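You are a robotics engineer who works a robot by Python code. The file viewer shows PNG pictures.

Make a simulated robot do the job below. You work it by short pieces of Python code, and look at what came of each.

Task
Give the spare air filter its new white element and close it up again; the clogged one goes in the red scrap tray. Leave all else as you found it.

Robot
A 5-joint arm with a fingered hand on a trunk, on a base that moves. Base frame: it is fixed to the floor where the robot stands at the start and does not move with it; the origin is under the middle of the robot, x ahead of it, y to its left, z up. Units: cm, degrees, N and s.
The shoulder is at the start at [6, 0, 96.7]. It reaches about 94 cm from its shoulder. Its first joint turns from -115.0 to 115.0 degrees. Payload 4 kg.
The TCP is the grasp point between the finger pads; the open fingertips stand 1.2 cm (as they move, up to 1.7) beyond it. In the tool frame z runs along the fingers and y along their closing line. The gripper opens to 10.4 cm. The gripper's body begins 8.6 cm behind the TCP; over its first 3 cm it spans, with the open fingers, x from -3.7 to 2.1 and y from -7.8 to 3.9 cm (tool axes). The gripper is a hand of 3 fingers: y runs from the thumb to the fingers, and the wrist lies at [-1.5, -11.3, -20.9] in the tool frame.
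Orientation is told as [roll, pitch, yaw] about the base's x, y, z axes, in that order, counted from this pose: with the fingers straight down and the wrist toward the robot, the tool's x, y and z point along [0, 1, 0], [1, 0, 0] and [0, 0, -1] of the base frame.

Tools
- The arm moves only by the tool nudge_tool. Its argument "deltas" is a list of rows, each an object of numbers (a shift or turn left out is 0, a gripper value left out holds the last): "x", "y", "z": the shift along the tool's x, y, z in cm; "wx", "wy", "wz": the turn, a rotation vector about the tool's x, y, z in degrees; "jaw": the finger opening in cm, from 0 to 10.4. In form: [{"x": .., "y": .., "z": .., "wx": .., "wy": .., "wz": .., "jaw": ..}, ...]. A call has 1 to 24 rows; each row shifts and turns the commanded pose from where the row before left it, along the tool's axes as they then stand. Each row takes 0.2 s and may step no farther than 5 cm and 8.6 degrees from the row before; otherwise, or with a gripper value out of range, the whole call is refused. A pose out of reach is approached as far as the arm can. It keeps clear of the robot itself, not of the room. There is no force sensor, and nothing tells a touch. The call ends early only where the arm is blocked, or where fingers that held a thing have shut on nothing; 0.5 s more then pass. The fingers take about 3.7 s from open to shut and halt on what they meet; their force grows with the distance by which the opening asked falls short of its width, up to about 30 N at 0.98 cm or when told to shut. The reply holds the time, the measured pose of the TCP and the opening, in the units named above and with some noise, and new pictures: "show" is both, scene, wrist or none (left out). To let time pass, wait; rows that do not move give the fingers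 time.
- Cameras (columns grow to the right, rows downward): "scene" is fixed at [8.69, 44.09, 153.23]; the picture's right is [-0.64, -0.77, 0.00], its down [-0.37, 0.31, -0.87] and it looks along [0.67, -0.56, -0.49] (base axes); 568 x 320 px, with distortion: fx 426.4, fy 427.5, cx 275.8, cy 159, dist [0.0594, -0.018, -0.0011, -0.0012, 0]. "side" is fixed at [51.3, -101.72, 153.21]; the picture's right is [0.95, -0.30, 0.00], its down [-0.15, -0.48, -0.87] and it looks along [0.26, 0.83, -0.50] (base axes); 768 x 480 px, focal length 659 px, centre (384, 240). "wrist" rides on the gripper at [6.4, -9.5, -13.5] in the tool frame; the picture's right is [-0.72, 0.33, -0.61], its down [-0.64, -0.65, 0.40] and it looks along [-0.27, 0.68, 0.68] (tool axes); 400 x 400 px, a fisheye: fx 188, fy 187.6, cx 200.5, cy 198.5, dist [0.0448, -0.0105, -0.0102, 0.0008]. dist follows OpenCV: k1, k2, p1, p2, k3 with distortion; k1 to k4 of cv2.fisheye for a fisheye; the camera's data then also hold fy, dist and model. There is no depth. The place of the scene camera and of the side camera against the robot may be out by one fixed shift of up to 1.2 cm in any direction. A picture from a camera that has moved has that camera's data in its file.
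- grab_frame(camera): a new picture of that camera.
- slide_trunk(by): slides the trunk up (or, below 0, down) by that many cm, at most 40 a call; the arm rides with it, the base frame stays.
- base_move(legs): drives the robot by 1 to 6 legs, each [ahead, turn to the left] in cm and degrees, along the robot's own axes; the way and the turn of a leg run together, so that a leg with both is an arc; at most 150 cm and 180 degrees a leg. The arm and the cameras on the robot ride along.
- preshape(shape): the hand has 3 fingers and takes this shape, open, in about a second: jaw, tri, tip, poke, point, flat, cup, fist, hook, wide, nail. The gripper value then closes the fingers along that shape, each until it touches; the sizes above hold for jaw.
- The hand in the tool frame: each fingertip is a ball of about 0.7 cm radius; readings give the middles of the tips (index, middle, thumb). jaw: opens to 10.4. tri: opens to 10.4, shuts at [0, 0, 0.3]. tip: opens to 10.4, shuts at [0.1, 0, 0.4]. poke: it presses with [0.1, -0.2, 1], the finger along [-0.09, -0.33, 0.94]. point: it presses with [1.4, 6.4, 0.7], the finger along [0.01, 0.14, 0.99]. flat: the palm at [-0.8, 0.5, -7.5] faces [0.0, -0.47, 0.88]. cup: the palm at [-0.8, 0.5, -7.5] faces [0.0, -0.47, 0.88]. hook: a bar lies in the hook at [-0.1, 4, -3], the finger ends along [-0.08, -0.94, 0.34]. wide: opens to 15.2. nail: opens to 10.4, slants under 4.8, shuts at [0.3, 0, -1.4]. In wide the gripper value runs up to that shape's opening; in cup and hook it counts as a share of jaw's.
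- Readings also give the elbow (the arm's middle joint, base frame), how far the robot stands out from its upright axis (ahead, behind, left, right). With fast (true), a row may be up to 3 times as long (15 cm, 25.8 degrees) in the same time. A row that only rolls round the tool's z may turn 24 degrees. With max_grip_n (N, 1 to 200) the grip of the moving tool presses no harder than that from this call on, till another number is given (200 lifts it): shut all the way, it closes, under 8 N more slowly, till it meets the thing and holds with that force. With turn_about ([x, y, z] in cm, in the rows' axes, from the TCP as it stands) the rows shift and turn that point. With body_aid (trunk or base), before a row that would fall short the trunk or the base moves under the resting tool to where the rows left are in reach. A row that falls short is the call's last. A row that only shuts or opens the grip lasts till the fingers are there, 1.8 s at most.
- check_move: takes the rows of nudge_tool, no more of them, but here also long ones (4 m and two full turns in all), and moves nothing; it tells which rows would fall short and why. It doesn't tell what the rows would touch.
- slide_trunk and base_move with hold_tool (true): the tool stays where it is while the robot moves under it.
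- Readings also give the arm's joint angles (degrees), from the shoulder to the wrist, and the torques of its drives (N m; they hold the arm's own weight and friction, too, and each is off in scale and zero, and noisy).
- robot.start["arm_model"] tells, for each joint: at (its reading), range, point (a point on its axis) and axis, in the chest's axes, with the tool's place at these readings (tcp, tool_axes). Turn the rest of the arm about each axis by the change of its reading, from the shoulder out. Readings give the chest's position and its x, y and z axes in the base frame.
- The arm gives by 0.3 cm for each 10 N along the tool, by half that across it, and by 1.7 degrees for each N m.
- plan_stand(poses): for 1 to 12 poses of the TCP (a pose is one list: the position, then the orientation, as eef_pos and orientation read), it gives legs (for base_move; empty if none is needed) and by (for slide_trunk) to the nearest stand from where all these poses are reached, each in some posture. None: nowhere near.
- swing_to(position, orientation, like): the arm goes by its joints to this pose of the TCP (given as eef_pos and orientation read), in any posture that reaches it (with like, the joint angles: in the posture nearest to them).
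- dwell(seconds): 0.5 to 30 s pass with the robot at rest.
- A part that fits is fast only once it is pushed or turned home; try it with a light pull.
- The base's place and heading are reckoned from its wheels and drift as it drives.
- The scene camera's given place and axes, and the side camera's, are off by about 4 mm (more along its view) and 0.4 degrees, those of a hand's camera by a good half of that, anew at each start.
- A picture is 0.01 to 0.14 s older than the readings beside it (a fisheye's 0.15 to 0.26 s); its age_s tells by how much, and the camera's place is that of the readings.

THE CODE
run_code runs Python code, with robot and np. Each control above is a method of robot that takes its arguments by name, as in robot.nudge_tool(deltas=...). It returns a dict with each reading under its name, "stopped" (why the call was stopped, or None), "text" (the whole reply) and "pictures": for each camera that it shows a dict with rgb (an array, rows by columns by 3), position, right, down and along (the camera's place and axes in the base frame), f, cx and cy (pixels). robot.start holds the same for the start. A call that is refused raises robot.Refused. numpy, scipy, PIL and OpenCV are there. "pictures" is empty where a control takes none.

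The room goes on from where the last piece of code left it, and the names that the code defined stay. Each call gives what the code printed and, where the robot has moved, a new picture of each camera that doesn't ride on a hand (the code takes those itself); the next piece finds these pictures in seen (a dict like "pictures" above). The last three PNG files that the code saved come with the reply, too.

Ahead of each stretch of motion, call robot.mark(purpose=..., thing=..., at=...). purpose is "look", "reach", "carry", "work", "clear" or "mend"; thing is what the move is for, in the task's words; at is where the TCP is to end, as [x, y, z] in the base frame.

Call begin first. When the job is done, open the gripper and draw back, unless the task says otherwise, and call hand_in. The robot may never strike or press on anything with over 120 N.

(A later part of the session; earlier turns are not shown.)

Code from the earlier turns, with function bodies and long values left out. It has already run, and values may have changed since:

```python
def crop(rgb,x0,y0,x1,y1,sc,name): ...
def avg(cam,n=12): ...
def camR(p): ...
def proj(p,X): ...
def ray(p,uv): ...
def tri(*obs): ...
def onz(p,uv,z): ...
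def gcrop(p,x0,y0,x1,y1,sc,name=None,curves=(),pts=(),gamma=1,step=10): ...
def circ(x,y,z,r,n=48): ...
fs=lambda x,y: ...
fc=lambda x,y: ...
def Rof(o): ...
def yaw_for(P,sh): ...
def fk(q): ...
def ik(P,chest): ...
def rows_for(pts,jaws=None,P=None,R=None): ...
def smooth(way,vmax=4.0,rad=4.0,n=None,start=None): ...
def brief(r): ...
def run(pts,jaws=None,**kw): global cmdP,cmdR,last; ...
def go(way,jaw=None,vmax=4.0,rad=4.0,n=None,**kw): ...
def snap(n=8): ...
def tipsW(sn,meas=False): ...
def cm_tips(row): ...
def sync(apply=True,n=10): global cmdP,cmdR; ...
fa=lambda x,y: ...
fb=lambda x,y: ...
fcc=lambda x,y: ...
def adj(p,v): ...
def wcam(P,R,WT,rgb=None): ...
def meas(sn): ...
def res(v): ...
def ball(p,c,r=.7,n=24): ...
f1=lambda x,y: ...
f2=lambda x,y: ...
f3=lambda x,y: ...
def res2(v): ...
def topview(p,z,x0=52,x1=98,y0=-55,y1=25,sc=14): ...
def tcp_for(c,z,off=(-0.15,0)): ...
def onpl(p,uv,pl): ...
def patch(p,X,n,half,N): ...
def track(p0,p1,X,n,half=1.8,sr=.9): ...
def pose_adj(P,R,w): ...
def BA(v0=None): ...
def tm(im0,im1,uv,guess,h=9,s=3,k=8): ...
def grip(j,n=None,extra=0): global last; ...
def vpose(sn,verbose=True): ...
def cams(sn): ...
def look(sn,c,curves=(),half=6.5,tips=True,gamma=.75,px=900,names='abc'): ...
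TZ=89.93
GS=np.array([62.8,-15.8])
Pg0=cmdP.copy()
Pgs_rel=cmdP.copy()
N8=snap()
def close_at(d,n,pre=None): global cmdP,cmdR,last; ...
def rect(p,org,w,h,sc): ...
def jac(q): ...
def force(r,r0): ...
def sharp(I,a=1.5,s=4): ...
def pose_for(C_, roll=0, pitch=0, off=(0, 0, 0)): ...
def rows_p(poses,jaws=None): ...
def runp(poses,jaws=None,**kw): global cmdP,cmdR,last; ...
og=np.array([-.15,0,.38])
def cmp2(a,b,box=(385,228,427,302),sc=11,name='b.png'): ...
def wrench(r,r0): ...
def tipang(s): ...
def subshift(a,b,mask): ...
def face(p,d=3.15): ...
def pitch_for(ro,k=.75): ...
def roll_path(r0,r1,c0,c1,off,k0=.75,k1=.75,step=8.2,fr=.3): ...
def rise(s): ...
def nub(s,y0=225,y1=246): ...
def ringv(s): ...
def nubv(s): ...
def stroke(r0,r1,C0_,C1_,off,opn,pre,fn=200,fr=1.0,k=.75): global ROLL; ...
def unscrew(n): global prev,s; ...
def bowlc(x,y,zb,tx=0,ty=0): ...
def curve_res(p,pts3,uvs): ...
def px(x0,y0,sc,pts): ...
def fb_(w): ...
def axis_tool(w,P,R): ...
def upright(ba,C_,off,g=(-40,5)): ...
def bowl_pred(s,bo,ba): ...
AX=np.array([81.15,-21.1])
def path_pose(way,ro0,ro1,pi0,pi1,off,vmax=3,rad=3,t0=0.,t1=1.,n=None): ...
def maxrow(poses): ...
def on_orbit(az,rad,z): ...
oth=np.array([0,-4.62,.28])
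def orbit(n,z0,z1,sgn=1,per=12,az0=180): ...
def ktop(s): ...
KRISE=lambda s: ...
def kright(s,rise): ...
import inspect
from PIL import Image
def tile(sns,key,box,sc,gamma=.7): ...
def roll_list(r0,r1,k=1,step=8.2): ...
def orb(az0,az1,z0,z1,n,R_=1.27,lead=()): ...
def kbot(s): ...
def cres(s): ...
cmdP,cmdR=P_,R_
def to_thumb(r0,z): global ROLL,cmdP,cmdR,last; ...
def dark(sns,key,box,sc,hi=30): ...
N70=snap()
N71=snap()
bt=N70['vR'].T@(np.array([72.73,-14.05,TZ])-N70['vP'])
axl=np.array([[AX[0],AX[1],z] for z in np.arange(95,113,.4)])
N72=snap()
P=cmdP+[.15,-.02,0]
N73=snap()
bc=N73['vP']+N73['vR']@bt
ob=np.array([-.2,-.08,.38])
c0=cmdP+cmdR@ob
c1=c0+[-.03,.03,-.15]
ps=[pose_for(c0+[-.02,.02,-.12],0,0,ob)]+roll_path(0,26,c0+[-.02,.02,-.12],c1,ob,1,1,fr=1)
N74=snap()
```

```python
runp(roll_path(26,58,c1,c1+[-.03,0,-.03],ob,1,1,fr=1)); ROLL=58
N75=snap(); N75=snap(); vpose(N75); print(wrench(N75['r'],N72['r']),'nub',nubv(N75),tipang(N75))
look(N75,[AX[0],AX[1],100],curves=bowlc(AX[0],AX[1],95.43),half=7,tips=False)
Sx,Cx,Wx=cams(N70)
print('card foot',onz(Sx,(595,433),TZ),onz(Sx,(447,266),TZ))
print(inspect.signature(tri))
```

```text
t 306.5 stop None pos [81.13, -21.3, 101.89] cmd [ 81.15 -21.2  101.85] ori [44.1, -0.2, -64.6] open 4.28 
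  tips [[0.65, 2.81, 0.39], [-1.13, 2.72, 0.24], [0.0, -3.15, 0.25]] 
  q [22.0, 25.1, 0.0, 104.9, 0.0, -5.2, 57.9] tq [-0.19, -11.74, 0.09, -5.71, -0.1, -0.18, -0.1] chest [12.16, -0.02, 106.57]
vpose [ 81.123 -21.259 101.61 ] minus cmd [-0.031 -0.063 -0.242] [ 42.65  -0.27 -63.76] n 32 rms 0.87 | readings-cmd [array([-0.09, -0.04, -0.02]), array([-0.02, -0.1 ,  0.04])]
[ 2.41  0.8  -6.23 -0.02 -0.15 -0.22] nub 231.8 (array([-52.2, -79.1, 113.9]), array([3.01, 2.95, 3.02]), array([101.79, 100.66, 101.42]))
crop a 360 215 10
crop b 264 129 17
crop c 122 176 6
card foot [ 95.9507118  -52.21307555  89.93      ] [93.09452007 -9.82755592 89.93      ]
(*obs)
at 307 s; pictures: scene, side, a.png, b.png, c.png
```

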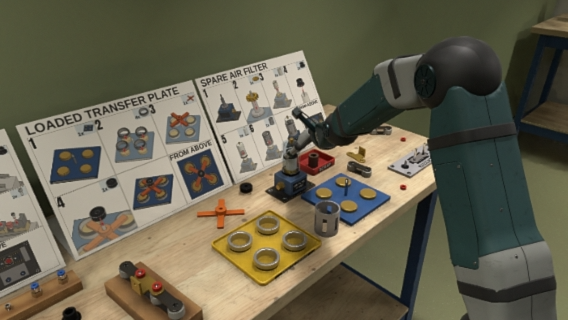

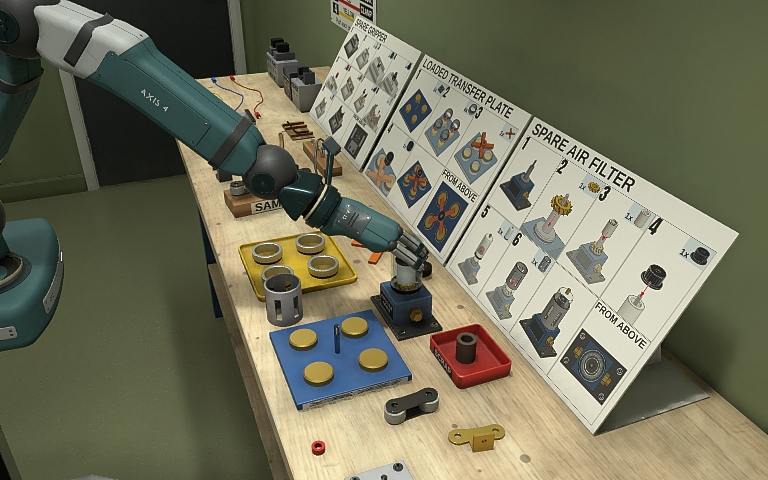

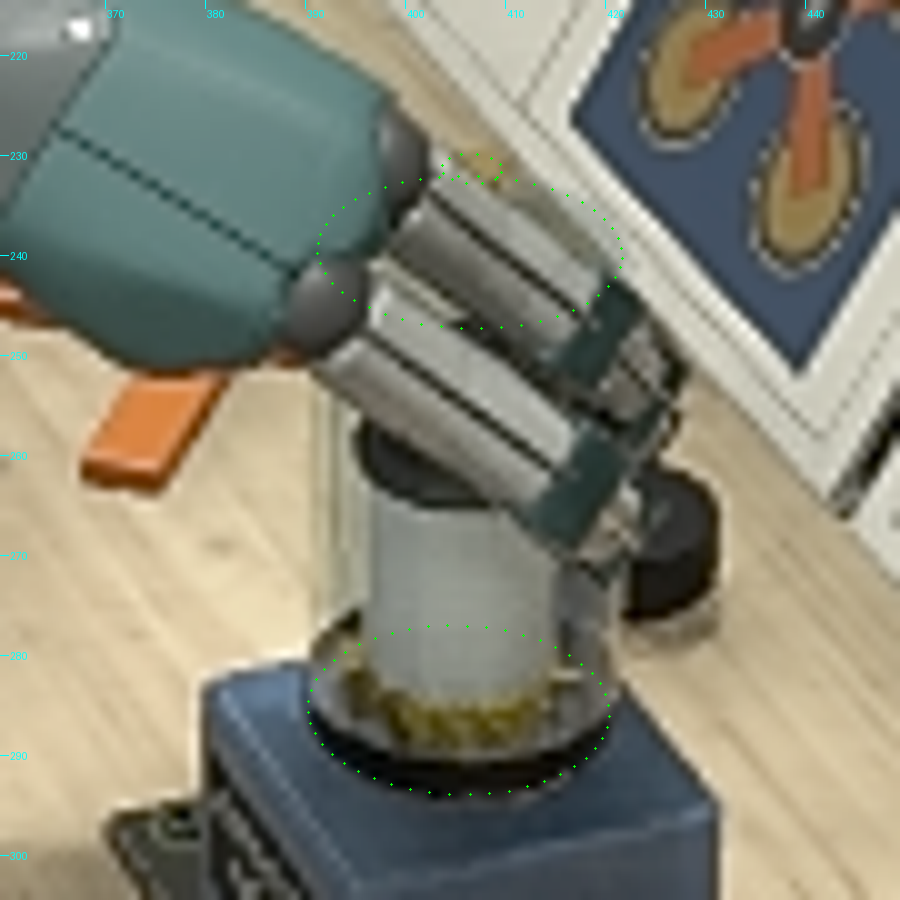

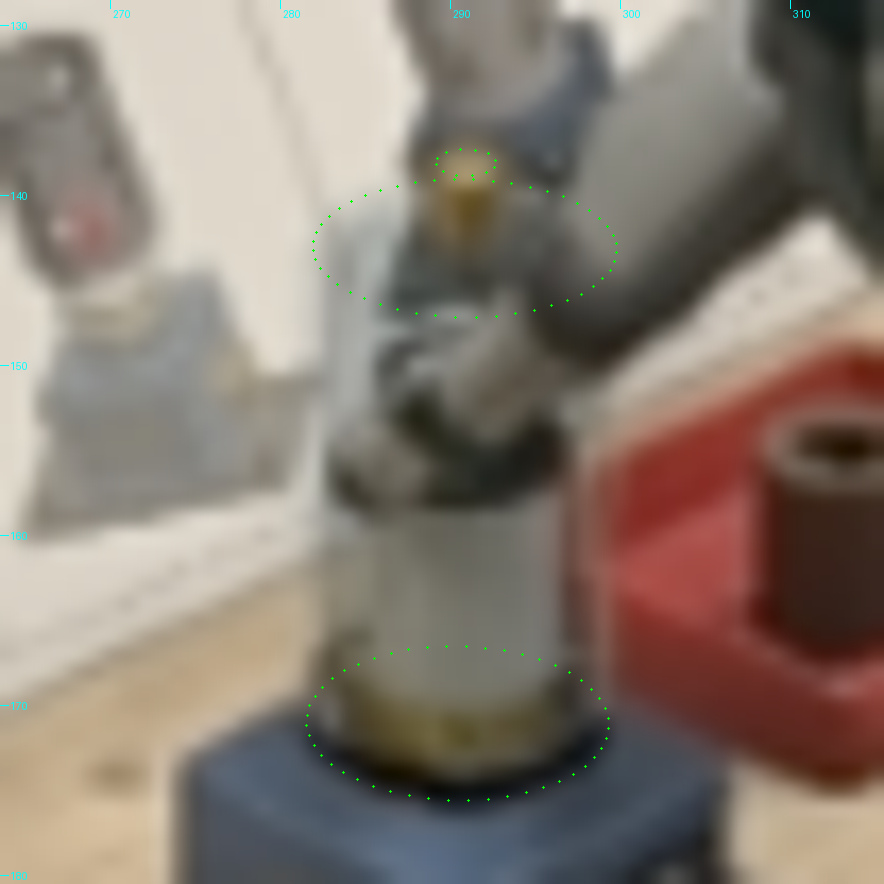

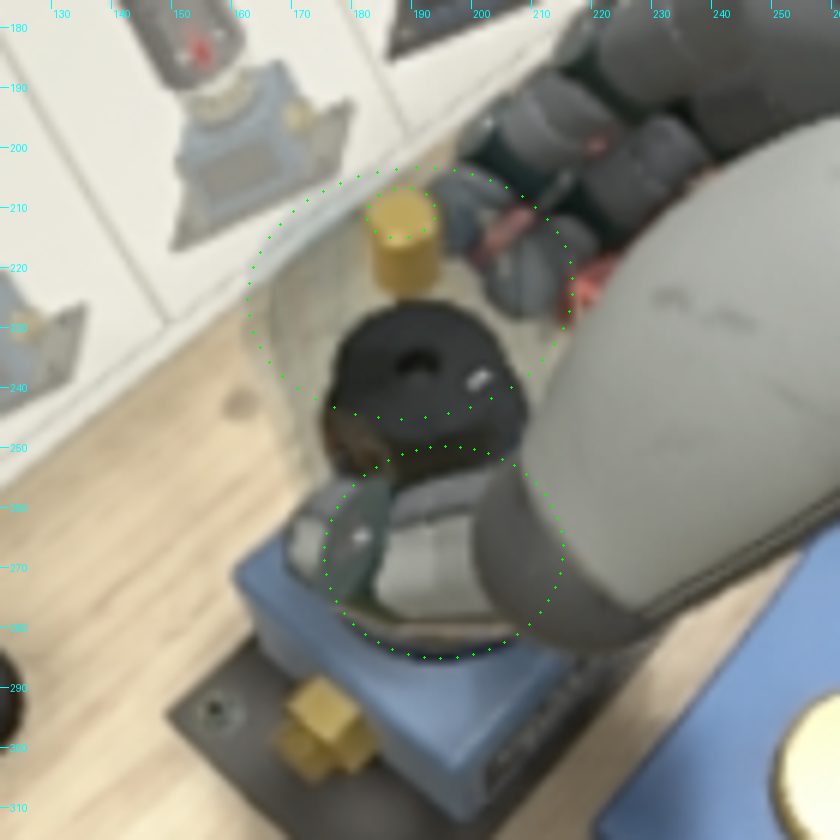

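```python
zb_=103.05
Pt,Rt=pose_for(on_orbit(165,3.7,zb_),0,0,oth); c0=cmdP+cmdR@ob; c1=Pt+Rt@ob
rl=roll_list(58,0); n=len(rl); w=np.clip((np.arange(1,n+1)-3)/(n-3),0,1); w=w*w*(3-2*w); wz=np.clip(np.arange(1,n+1)/n,0,1)
ps2=[pose_for(c0+np.r_[wi*(c1-c0)[:2],z*(c1-c0)[2]],ro,pitch_for(ro,1),ob) for ro,wi,z in zip(rl,w,wz)]; print(maxrow(ps2))
rows,P_,R_=rows_p(ps2,[7.3]*n)
print(robot.check_move(deltas=rows_p([ps2[-1]]+orb(160,-180,zb_,zb_,8,2.42))[0])['text'][:400])
robot.mark(purpose="work",thing="air filter's clear bowl",at=[float(x) for x in pose_for(on_orbit(180,2.42,102.6),0,0,oth)[0]])
last=robot.nudge_tool(deltas=[dict(jaw=5.6)]+rows); cmdP,cmdR=P_,R_; brief(last); ROLL=0
N76=snap(); N76=snap(); vpose(N76); print('nub',nubv(N76),tipang(N76))
look(N76,[AX[0],AX[1],100],curves=bowlc(AX[0],AX[1],95.41),half=7,names='ab-')
```

```text
(9, np.float64(0.27), np.float64(7.93))
would fall short: row 1 (row 1: the arm can't take that pose from this posture; short by 1.5 cm and 50.0 degrees; another posture of the arm reaches the last pose; with body_aid the robot looks for a place from which the rows are in reach)
fingertips at the last pose, as now bent (base frame): [[85.9, -23.1, 102.9], [85.2, -24.7, 103.0], [80.2, -21.6, 103.0]]
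t 309.6 stop None pos [81.93, -21.75, 103.32] cmd [ 81.94 -21.73 103.33] ori [0.1, -0.2, -20.3] open 7.56 
  tips [[0.68, 4.45, 0.45], [-1.1, 4.45, 0.44], [0.03, -4.41, 0.25]] 
  q [20.2, 32.5, 0.0, 78.3, 0.0, 32.0, 0.1] tq [0.6, -15.89, 0.06, -8.25, -0.09, -0.79, -0.01] chest [12.14, -0.03, 106.57]
vpose [ 81.872 -21.785 103.017] minus cmd [-0.064 -0.058 -0.313] [  0.28  -0.07 -20.55] n 40 rms 0.51 | readings-cmd [array([-0.11, -0.06,  0.  ]), array([-0.01, -0.02, -0.01])]
nub 239.19 (array([-17.2, -35.8, 165.6]), array([5.37, 5.57, 3.51]), array([102.58, 102.59, 102.75]))
crop a 360 215 10
crop b 264 129 17
at 310 s; pictures: scene, side, a.png, b.png
```

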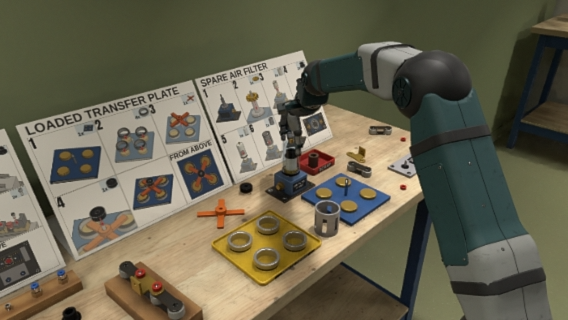

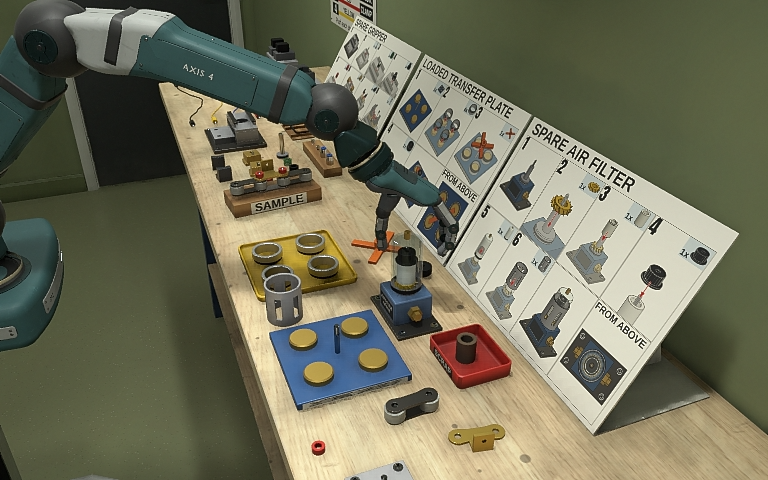

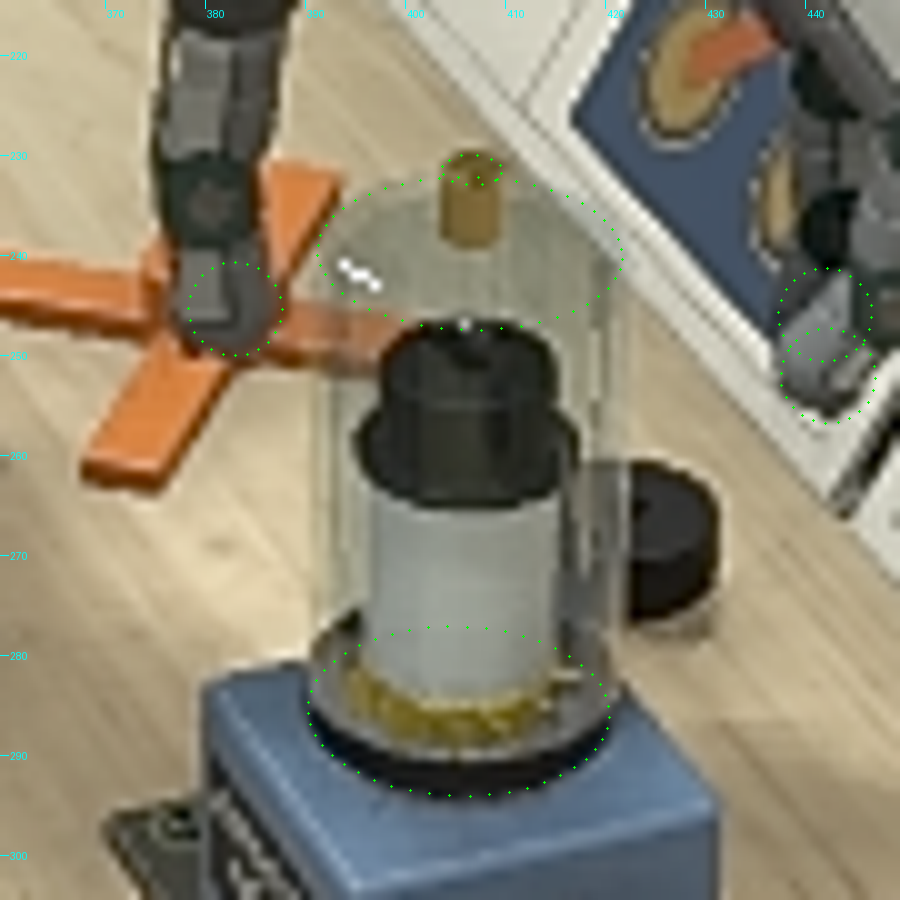

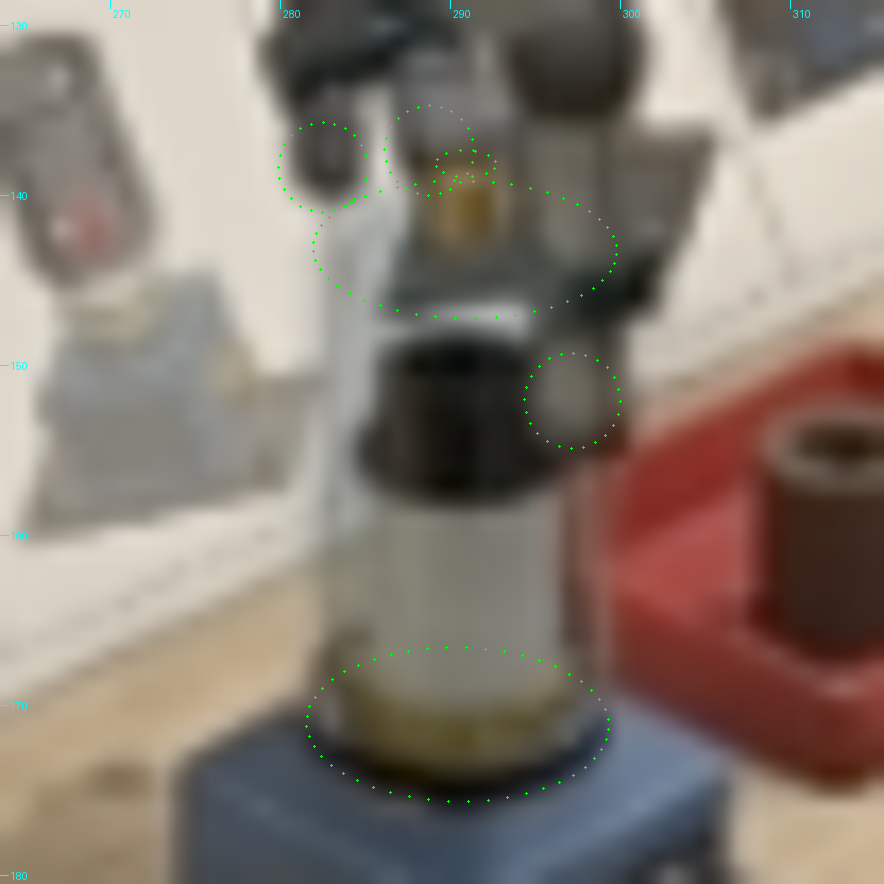

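```python
RB=2.45
print(robot.check_move(deltas=rows_p(orb(160,-180,103.15,102.9,20,RB))[0])['text'][:200])
runp(orb(144,90,103.15,103.11,3,RB,lead=[(163,3.1),(156,2.65),(144,RB)]))
N77=snap(); N77=snap(); vpose(N77); print('nub',nubv(N77),tipang(N77),wrench(N77['r'],N76['r']))
look(N77,[AX[0],AX[1],100],curves=bowlc(AX[0],AX[1],95.37),half=7,names='ab-')
```

```text
every row is in reach
fingertips at the last pose, as now bent (base frame): [[87.4, -23.7, 102.8], [86.8, -25.3, 102.8], [78.8, -21.1, 102.9]]
t 311.3 stop None pos [85.37, -19.91, 103.3] cmd [ 85.57 -20.06 103.39] ori [0.0, 0.2, -17.9] open 7.2 
  tips [[0.68, 4.45, 0.45], [-1.1, 4.45, 0.44], [0.65, -4.3, 0.36]] 
  q [17.9, 38.2, 0.0, 68.6, 0.0, 36.5, 0.1] tq [4.88, -17.24, -0.18, -9.14, -0.12, -1.55, -0.42] chest [12.16, 0.01, 106.6]
vpose [ 85.385 -19.976 103.066] minus cmd [-0.185  0.084 -0.324] [  0.02   0.25 -17.87] n 35 rms 0.65 | readings-cmd [array([-0.06,  0.09, -0.13]), array([-0.2 ,  0.15, -0.09])]
nub 239.33 (array([ 2.7, -9. , 83.6]), array([8.69, 8.23, 3.08]), array([102.6 , 102.61, 102.72])) [ 0.3  -6.82  1.31 -0.03 -0.04  0.24]
crop a 360 215 10
crop b 264 129 17
at 312 s; pictures: scene, side, a.png, b.png
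```

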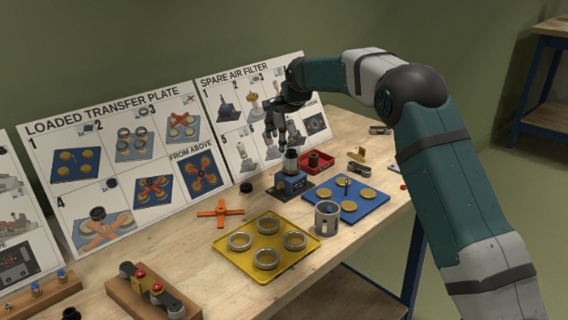

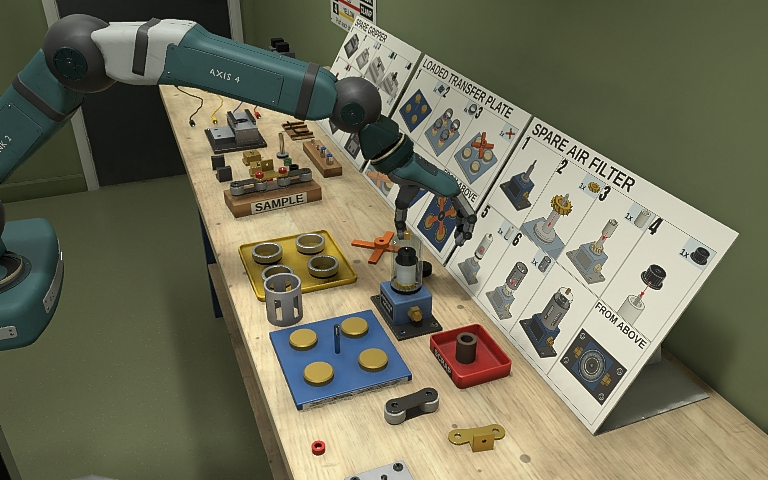

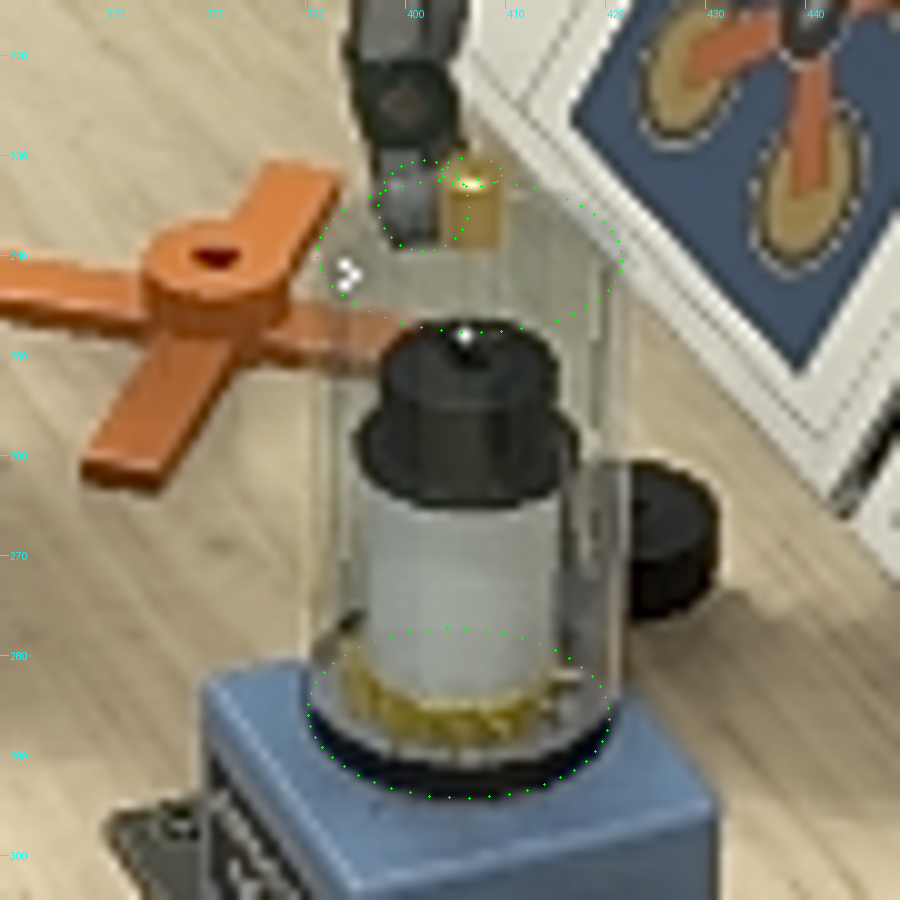

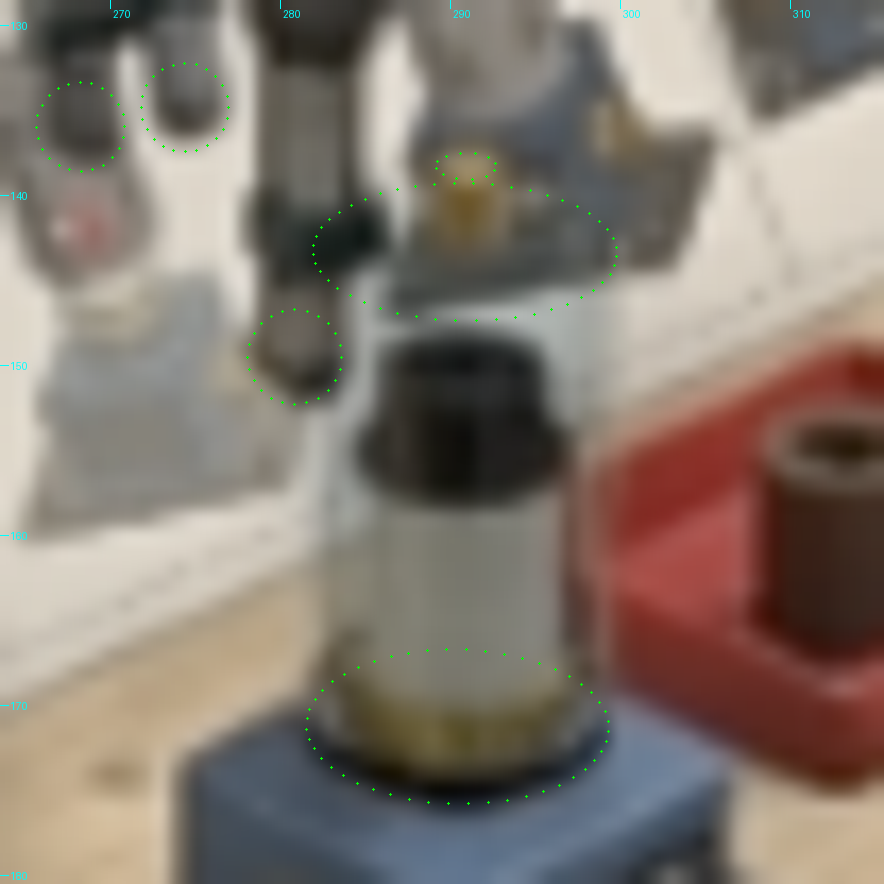

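```python
runp(orb(90,-180,103.11,102.92,15,RB))
N78=snap(); vpose(N78); print('nub',nubv(N78),tipang(N78),wrench(N78['r'],N76['r']))
if not last['stopped'] and nubv(N78)>239.75:
    runp(orb(180,-180,102.92,102.7,20,RB))
N79=snap(); vpose(N79); print('nub',nubv(N79),tipang(N79),wrench(N79['r'],N76['r']))
look(N79,[AX[0],AX[1],100],curves=bowlc(AX[0],AX[1],94.93),half=7,names='ab-')
```

```text
t 315.0 stop None pos [82.99, -22.5, 103.24] cmd [ 83.05 -22.72 103.2 ] ori [-0.1, 0.1, -20.3] open 7.65 
  tips [[0.68, 4.45, 0.45], [-1.1, 4.45, 0.44], [0.82, -5.09, 0.14]] 
  q [20.5, 35.2, 0.0, 74.0, 0.0, 34.0, -0.2] tq [1.33, -17.05, -0.07, -10.69, -0.13, -2.08, 0.07] chest [12.09, 0.03, 106.63]
vpose [ 82.953 -22.566 102.894] minus cmd [-0.094  0.154 -0.306] [ -0.17  -0.12 -20.19] n 35 rms 0.6 | readings-cmd [array([0.01, 0.17, 0.07]), array([-0.06,  0.22,  0.04])]
nub 240.45 (array([-20.9, -35.8, 158.3]), array([6.65, 6.9 , 2.89]), array([102.43, 102.45, 102.76])) [ 4.71 -2.7   1.57  0.01  0.01 -0.05]
t 319.5 stop None pos [82.82, -22.57, 103.01] cmd [ 83.05 -22.72 102.98] ori [-0.3, 0.1, -20.1] open 7.42 
  tips [[0.68, 4.45, 0.45], [-1.1, 4.45, 0.44], [-0.11, -4.77, 0.18]] 
  q [20.6, 35.1, 0.0, 74.4, 0.0, 33.7, -0.6] tq [-3.6, -16.76, 0.04, -10.01, -0.12, -1.84, 0.44] chest [12.15, -0.09, 106.6]
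vpose [ 82.848 -22.771 102.825] minus cmd [-0.199 -0.051 -0.155] [ -0.31  -0.15 -20.09] n 35 rms 0.56 | readings-cmd [array([-0.23,  0.08,  0.11]), array([-0.23,  0.15,  0.03])]
nub 241.58 (array([ -22.8,  -37.6, -177.2]), array([6.63, 6.94, 2.82]), array([102.36, 102.38, 102.65])) [ 6.36  4.52  1.01  0.01 -0.01 -0.18]
crop a 360 215 10
crop b 264 129 17
at 320 s; pictures: scene, side, a.png, b.png
```

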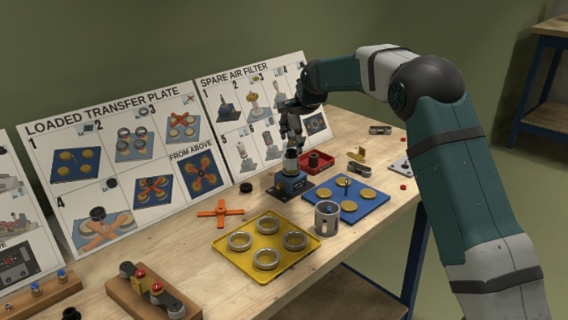

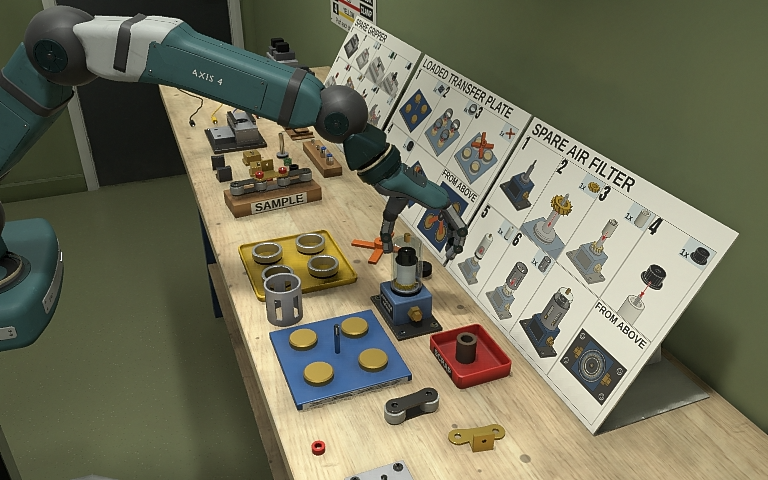

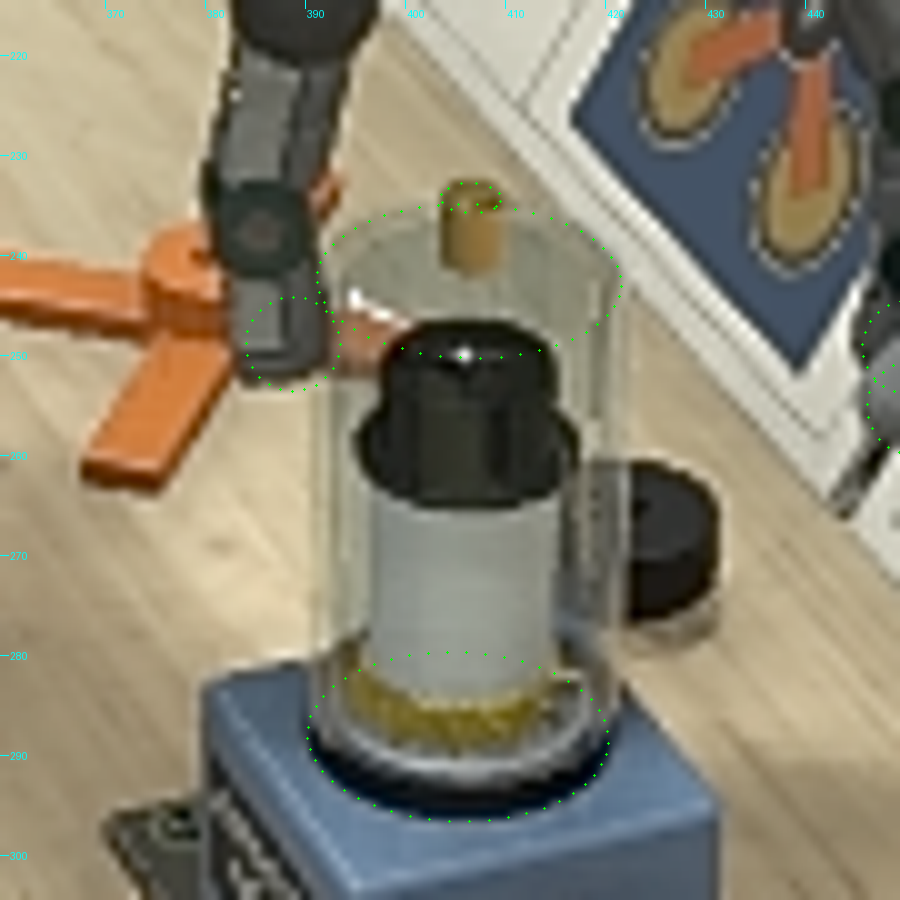

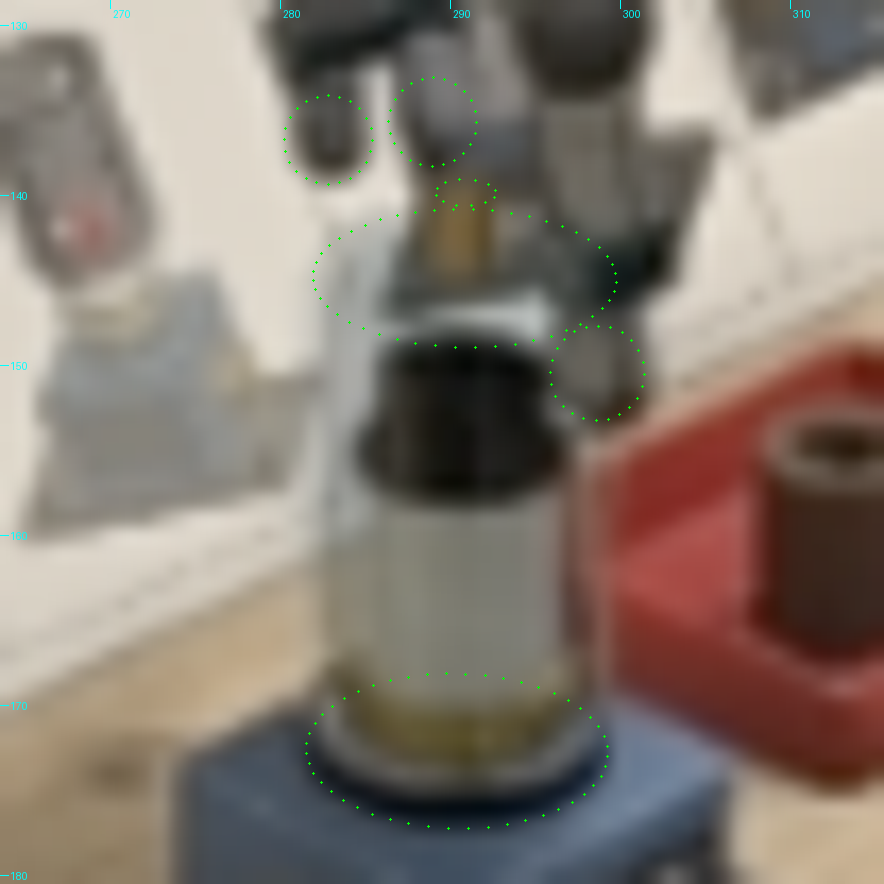

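```python
sync(True,6)
Cb_=np.array([81.17,-21.12,101.4])
ps=roll_path(0,-58,cmdP+cmdR@og,Cb_,og,.75,.75,fr=.6); print(maxrow(ps))
robot.mark(purpose="work",thing="air filter's clear bowl",at=[float(x) for x in pose_for(Cb_,58,pitch_for(58),og)[0]])
runp(ps,[7.3]*3+[6.0]*(len(ps)-4)+[5.4]); ROLL=-58
grip(0,200); N80=snap(); vpose(N80); print('nub',nubv(N80),tipang(N80))
runp(roll_path(-58,0,Cb_,Cb_+[0,0,-.03],og,.75,.75,fr=1)); ROLL=0
N81=snap(); N81=snap(); vpose(N81); print('nub',nubv(N81),tipang(N81),wrench(N81['r'],N76['r']))
print([ (nm,nubv(globals()[nm])) for nm in ('N7','N8','N11','N24')])
Image.fromarray(tile([N8,N79,N80,N81],'S',(384,225,428,300),9)).save('a.png')
```

```text
sync [ 82.984 -22.748 103.068] was [ 83.047 -22.719 102.98 ] [  0.003   0.006 -20.561] was yaw -20.52 rms 0.07 36
(9, np.float64(0.63), np.float64(7.92))
t 321.8 stop None pos [81.07, -20.83, 101.59] cmd [ 81.02 -20.79 101.59] ori [-40.7, 3.5, 26.2] open 5.48 
  tips [[0.61, 3.44, 0.37], [-1.12, 3.34, 0.39], [-0.01, -3.46, 0.33]] 
  q [16.5, 26.4, 0.0, 96.9, 0.0, 6.5, -57.9] tq [0.25, -13.71, -0.13, -8.28, -0.08, -0.77, -0.05] chest [12.22, 0.08, 106.68]
t 323.1 stop None pos [81.14, -20.82, 101.67] cmd [ 81.02 -20.79 101.59] ori [-40.7, 3.2, 26.3] open 3.8 
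  tips [[0.58, 2.79, 0.48], [-1.29, 2.79, 0.42], [-0.05, -3.01, 0.28]] 
  q [16.4, 26.4, 0.0, 96.9, 0.0, 6.4, -57.9] tq [0.4, -14.37, 0.08, -7.8, -0.09, -0.78, -0.05] chest [12.22, 0.08, 106.68]
vpose [ 81.082 -20.839 101.331] minus cmd [ 0.063 -0.048 -0.258] [-40.8    3.35  26.09] n 25 rms 0.9 | readings-cmd [array([-0.01,  0.02, -0.23]), array([ 0.12, -0.03,  0.08])]
nub 241.55 (array([  34.3,    7.3, -154.5]), array([2.83, 3.03, 2.96]), array([100.43, 101.7 , 101.32]))
t 325.4 stop None pos [81.38, -20.68, 101.57] cmd [ 81.22 -20.98 101.75] ori [-0.4, -0.2, -18.6] open 3.49 
  tips [[0.91, 2.44, 0.42], [-1.14, 2.99, 0.44], [-0.77, -2.78, 0.16]] 
  q [19.3, 31.9, 0.0, 82.0, 0.0, 28.8, -0.8] tq [0.2, -16.92, -0.34, -8.96, -0.11, -0.93, 0.58] chest [12.23, 0.07, 106.68]
vpose [ 81.328 -20.636 101.352] minus cmd [ 0.108  0.343 -0.398] [ -0.82  -0.13 -18.25] n 40 rms 0.58 | readings-cmd [array([ 0.04,  0.43, -0.28]), array([ 0.16,  0.3 , -0.18])]
nub 241.67 (array([ 11.1, -30.7, 167.1]), array([2.83, 3.08, 2.77]), array([100.93, 100.93, 101.19])) [ 0.38  1.5   1.61  0.05 -0.01 -0.61]
[('N7', 241.89), ('N8', 241.68), ('N11', 241.71), ('N24', 241.34)]
at 325 s; pictures: scene, side, a.png
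```

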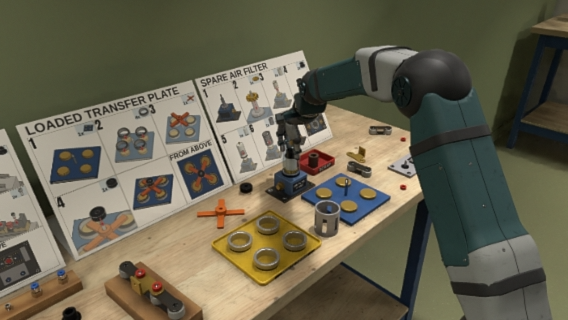

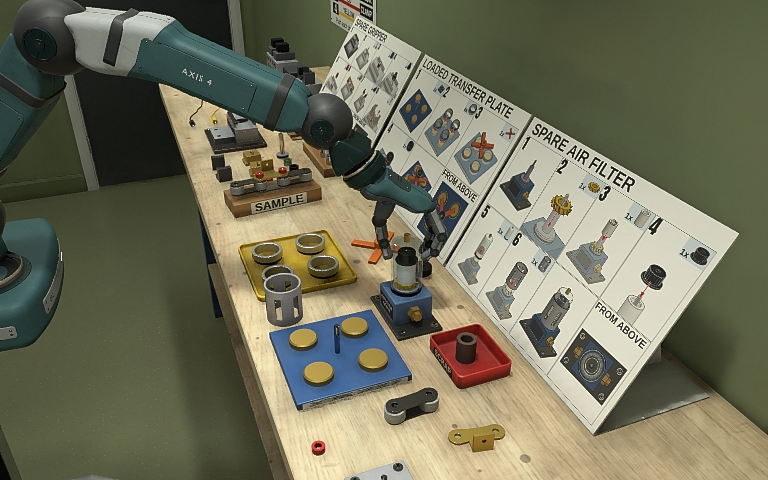

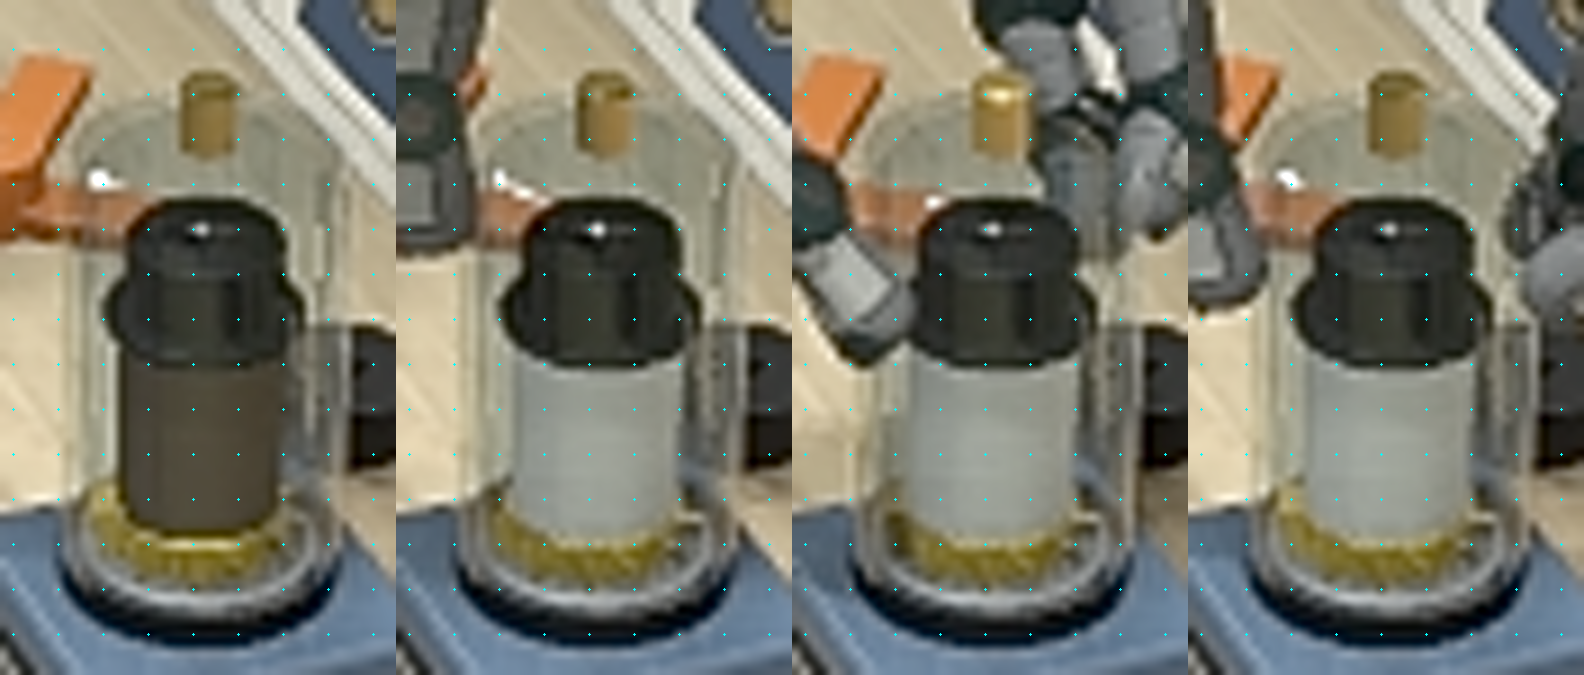

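```python
runp(roll_path(0,24,Cb_+[0,0,-.03],Cb_+[0,0,-.04],og,.75,.75,fr=1,step=6)); ROLL=24
N82=snap(); N82=snap(16); vpose(N82); print('nub',nubv(N82),tipang(N82),wrench(N82['r'],N76['r']))
Image.fromarray(tile([N8,N81,N82],'S',(384,225,428,300),12)).save('a.png')
Image.fromarray(dark([N8,N79,N81,N82],'S',(388,236,424,298),11,255)).save('b.png')
```

```text
t 327.0 stop None pos [82.05, -20.3, 101.64] cmd [ 81.2  -21.09 101.77] ori [14.3, -0.1, -38.7] open 3.2 
  tips [[0.84, 1.99, 0.25], [-0.97, 2.78, 0.34], [1.32, -1.61, 0.13]] 
  q [20.4, 30.5, 0.0, 86.0, 0.0, 24.1, 23.3] tq [20.99, -16.18, -0.05, -5.47, -0.11, 1.65, -0.57] chest [12.49, 0.41, 106.58]
vpose [ 81.97  -20.248 101.338] minus cmd [ 0.766  0.838 -0.428] [ 13.93  -0.12 -38.24] n 36 rms 0.74 | readings-cmd [array([ 0.7 ,  0.86, -0.1 ]), array([ 0.85,  0.79, -0.13])]
nub 242.0 (array([  5.7, -32.3,  82.4]), array([2.94, 2.91, 2.91]), array([101.31, 100.77, 101.54])) [-22.14 -23.78   1.97   0.08   0.07  -0.66]
at 327 s; pictures: scene, side, a.png, b.png
```

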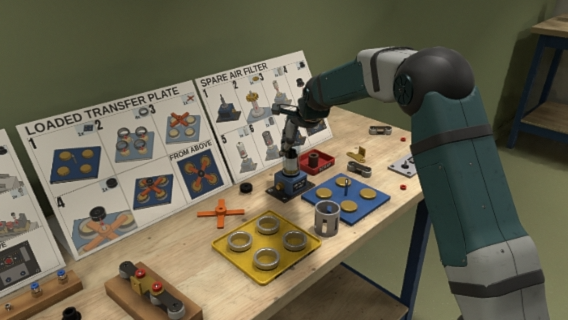

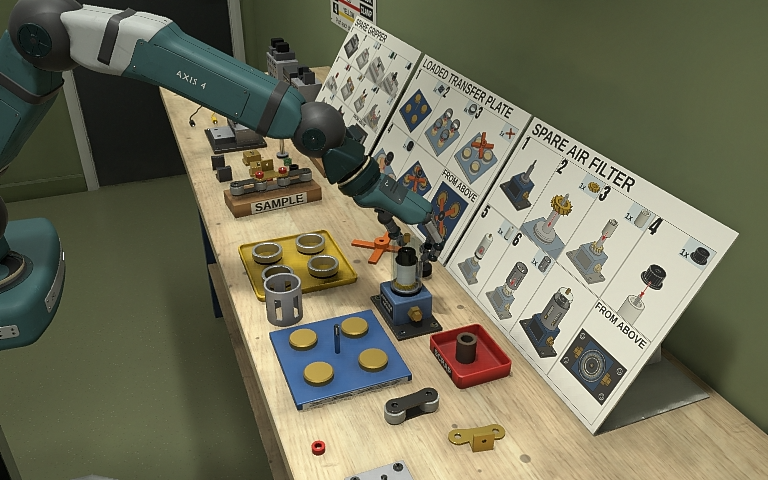

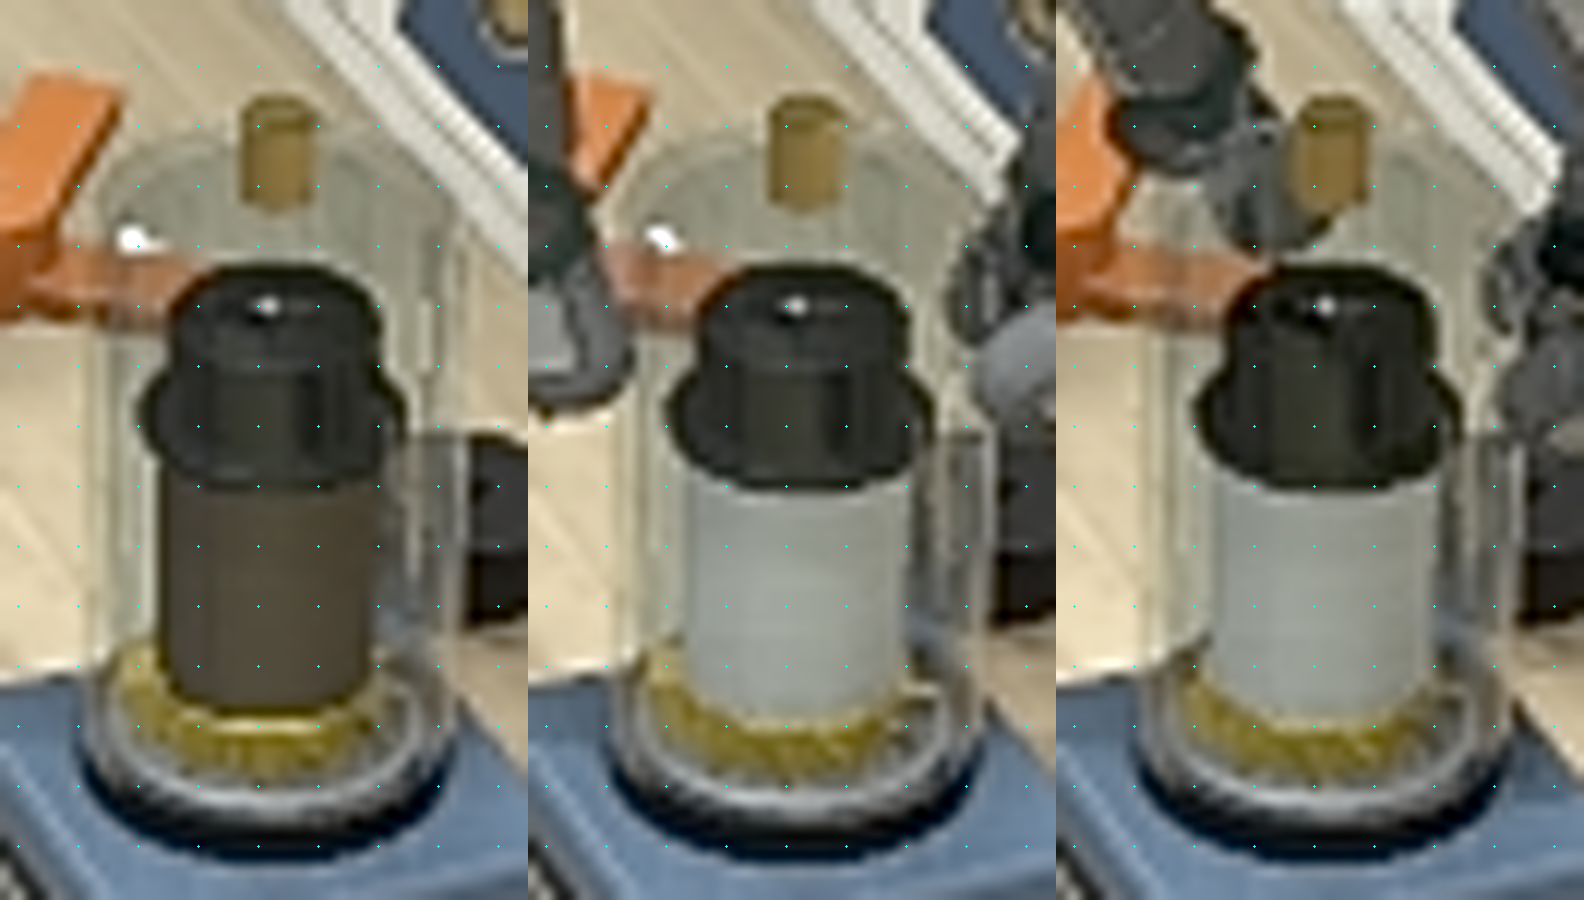

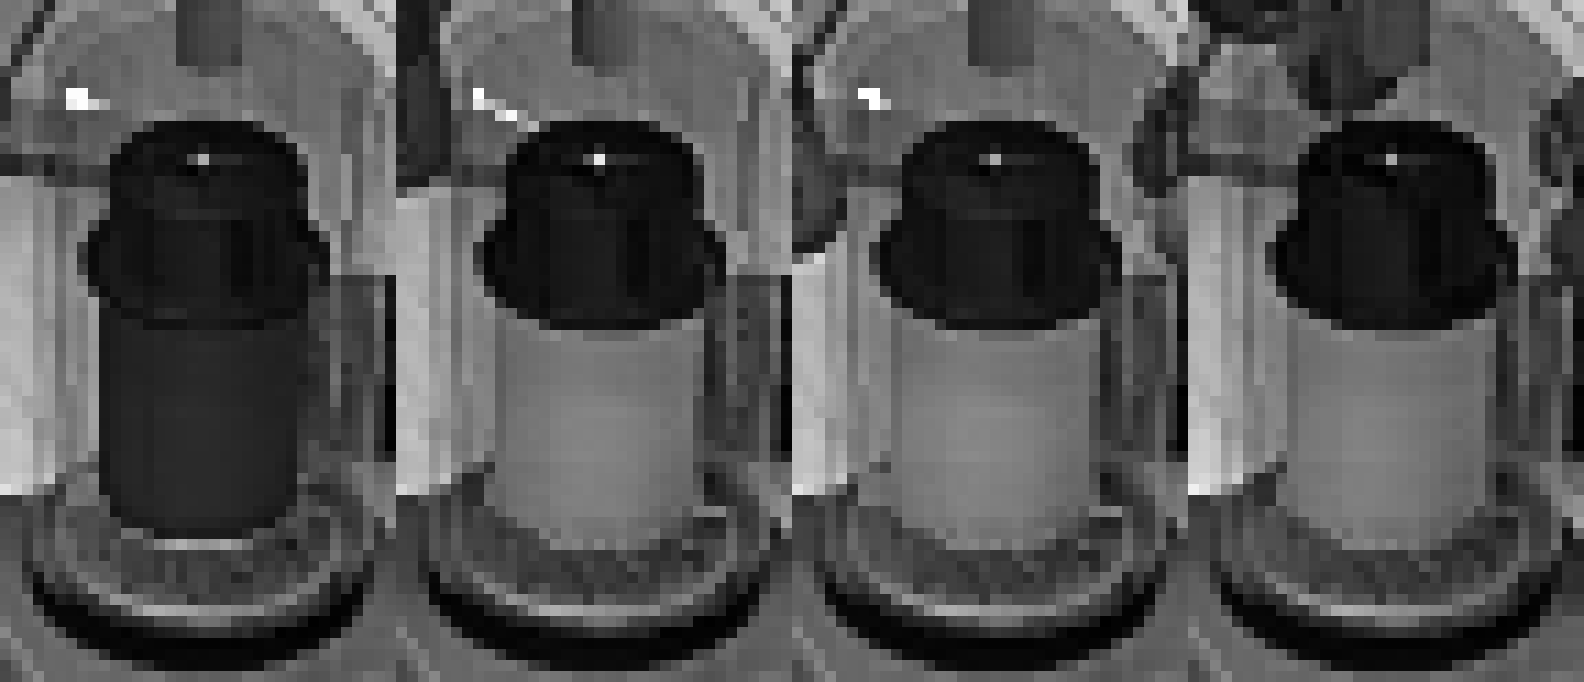

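```python
robot.mark(purpose="clear",thing="air filter's clear bowl",at=[81.2,-21.1,106.5])
grip(7.0)
N83=snap(); N83=snap(); vpose(N83); print('nub',nubv(N83),tipang(N83),wrench(N83['r'],N76['r']))
gc=lambda x,y,zb:[circ(x,y,zb,2.8,48),circ(x,y,zb+6.27,2.8,48)]
look(N83,[GS[0],GS[1],93],curves=gc(GS[0],GS[1],TZ),half=6,names='ab-',tips=False)
Image.fromarray(tile([N8,N81,N83],'S',(378,225,434,300),9)).save('c.png')
print(Pgs_rel,Pg0)
```

```text
t 328.5 stop None pos [81.33, -20.97, 101.8] cmd [ 81.2  -21.09 101.77] ori [14.7, 0.5, -39.9] open 7.07 
  tips [[0.58, 4.15, 0.38], [-1.2, 4.3, 0.45], [-0.07, -4.24, 0.31]] 
  q [20.8, 30.1, 0.0, 86.3, 0.0, 24.6, 24.0] tq [0.82, -14.65, -0.03, -8.34, -0.11, -0.66, -0.09] chest [12.26, 0.04, 106.67]
vpose [ 81.206 -21.023 101.486] minus cmd [ 0.002  0.063 -0.28 ] [ 14.86   0.39 -39.81] n 35 rms 0.62 | readings-cmd [array([-0.  ,  0.1 , -0.04]), array([0.13, 0.12, 0.03])]
nub 241.64 (array([-29.6, -52.4, 138.7]), array([4.21, 4.39, 4.25]), array([101.23, 100.71, 101.21])) [ 0.71 -0.71 -1.39  0.02  0.07  0.08]
crop a 246 262 12
crop b 300 193 18
[ 62.85396448 -15.66004345  95.22      ] [ 81.20029274 -20.87868249 100.3       ]
at 329 s; pictures: scene, side, a.png, b.png, c.png
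```

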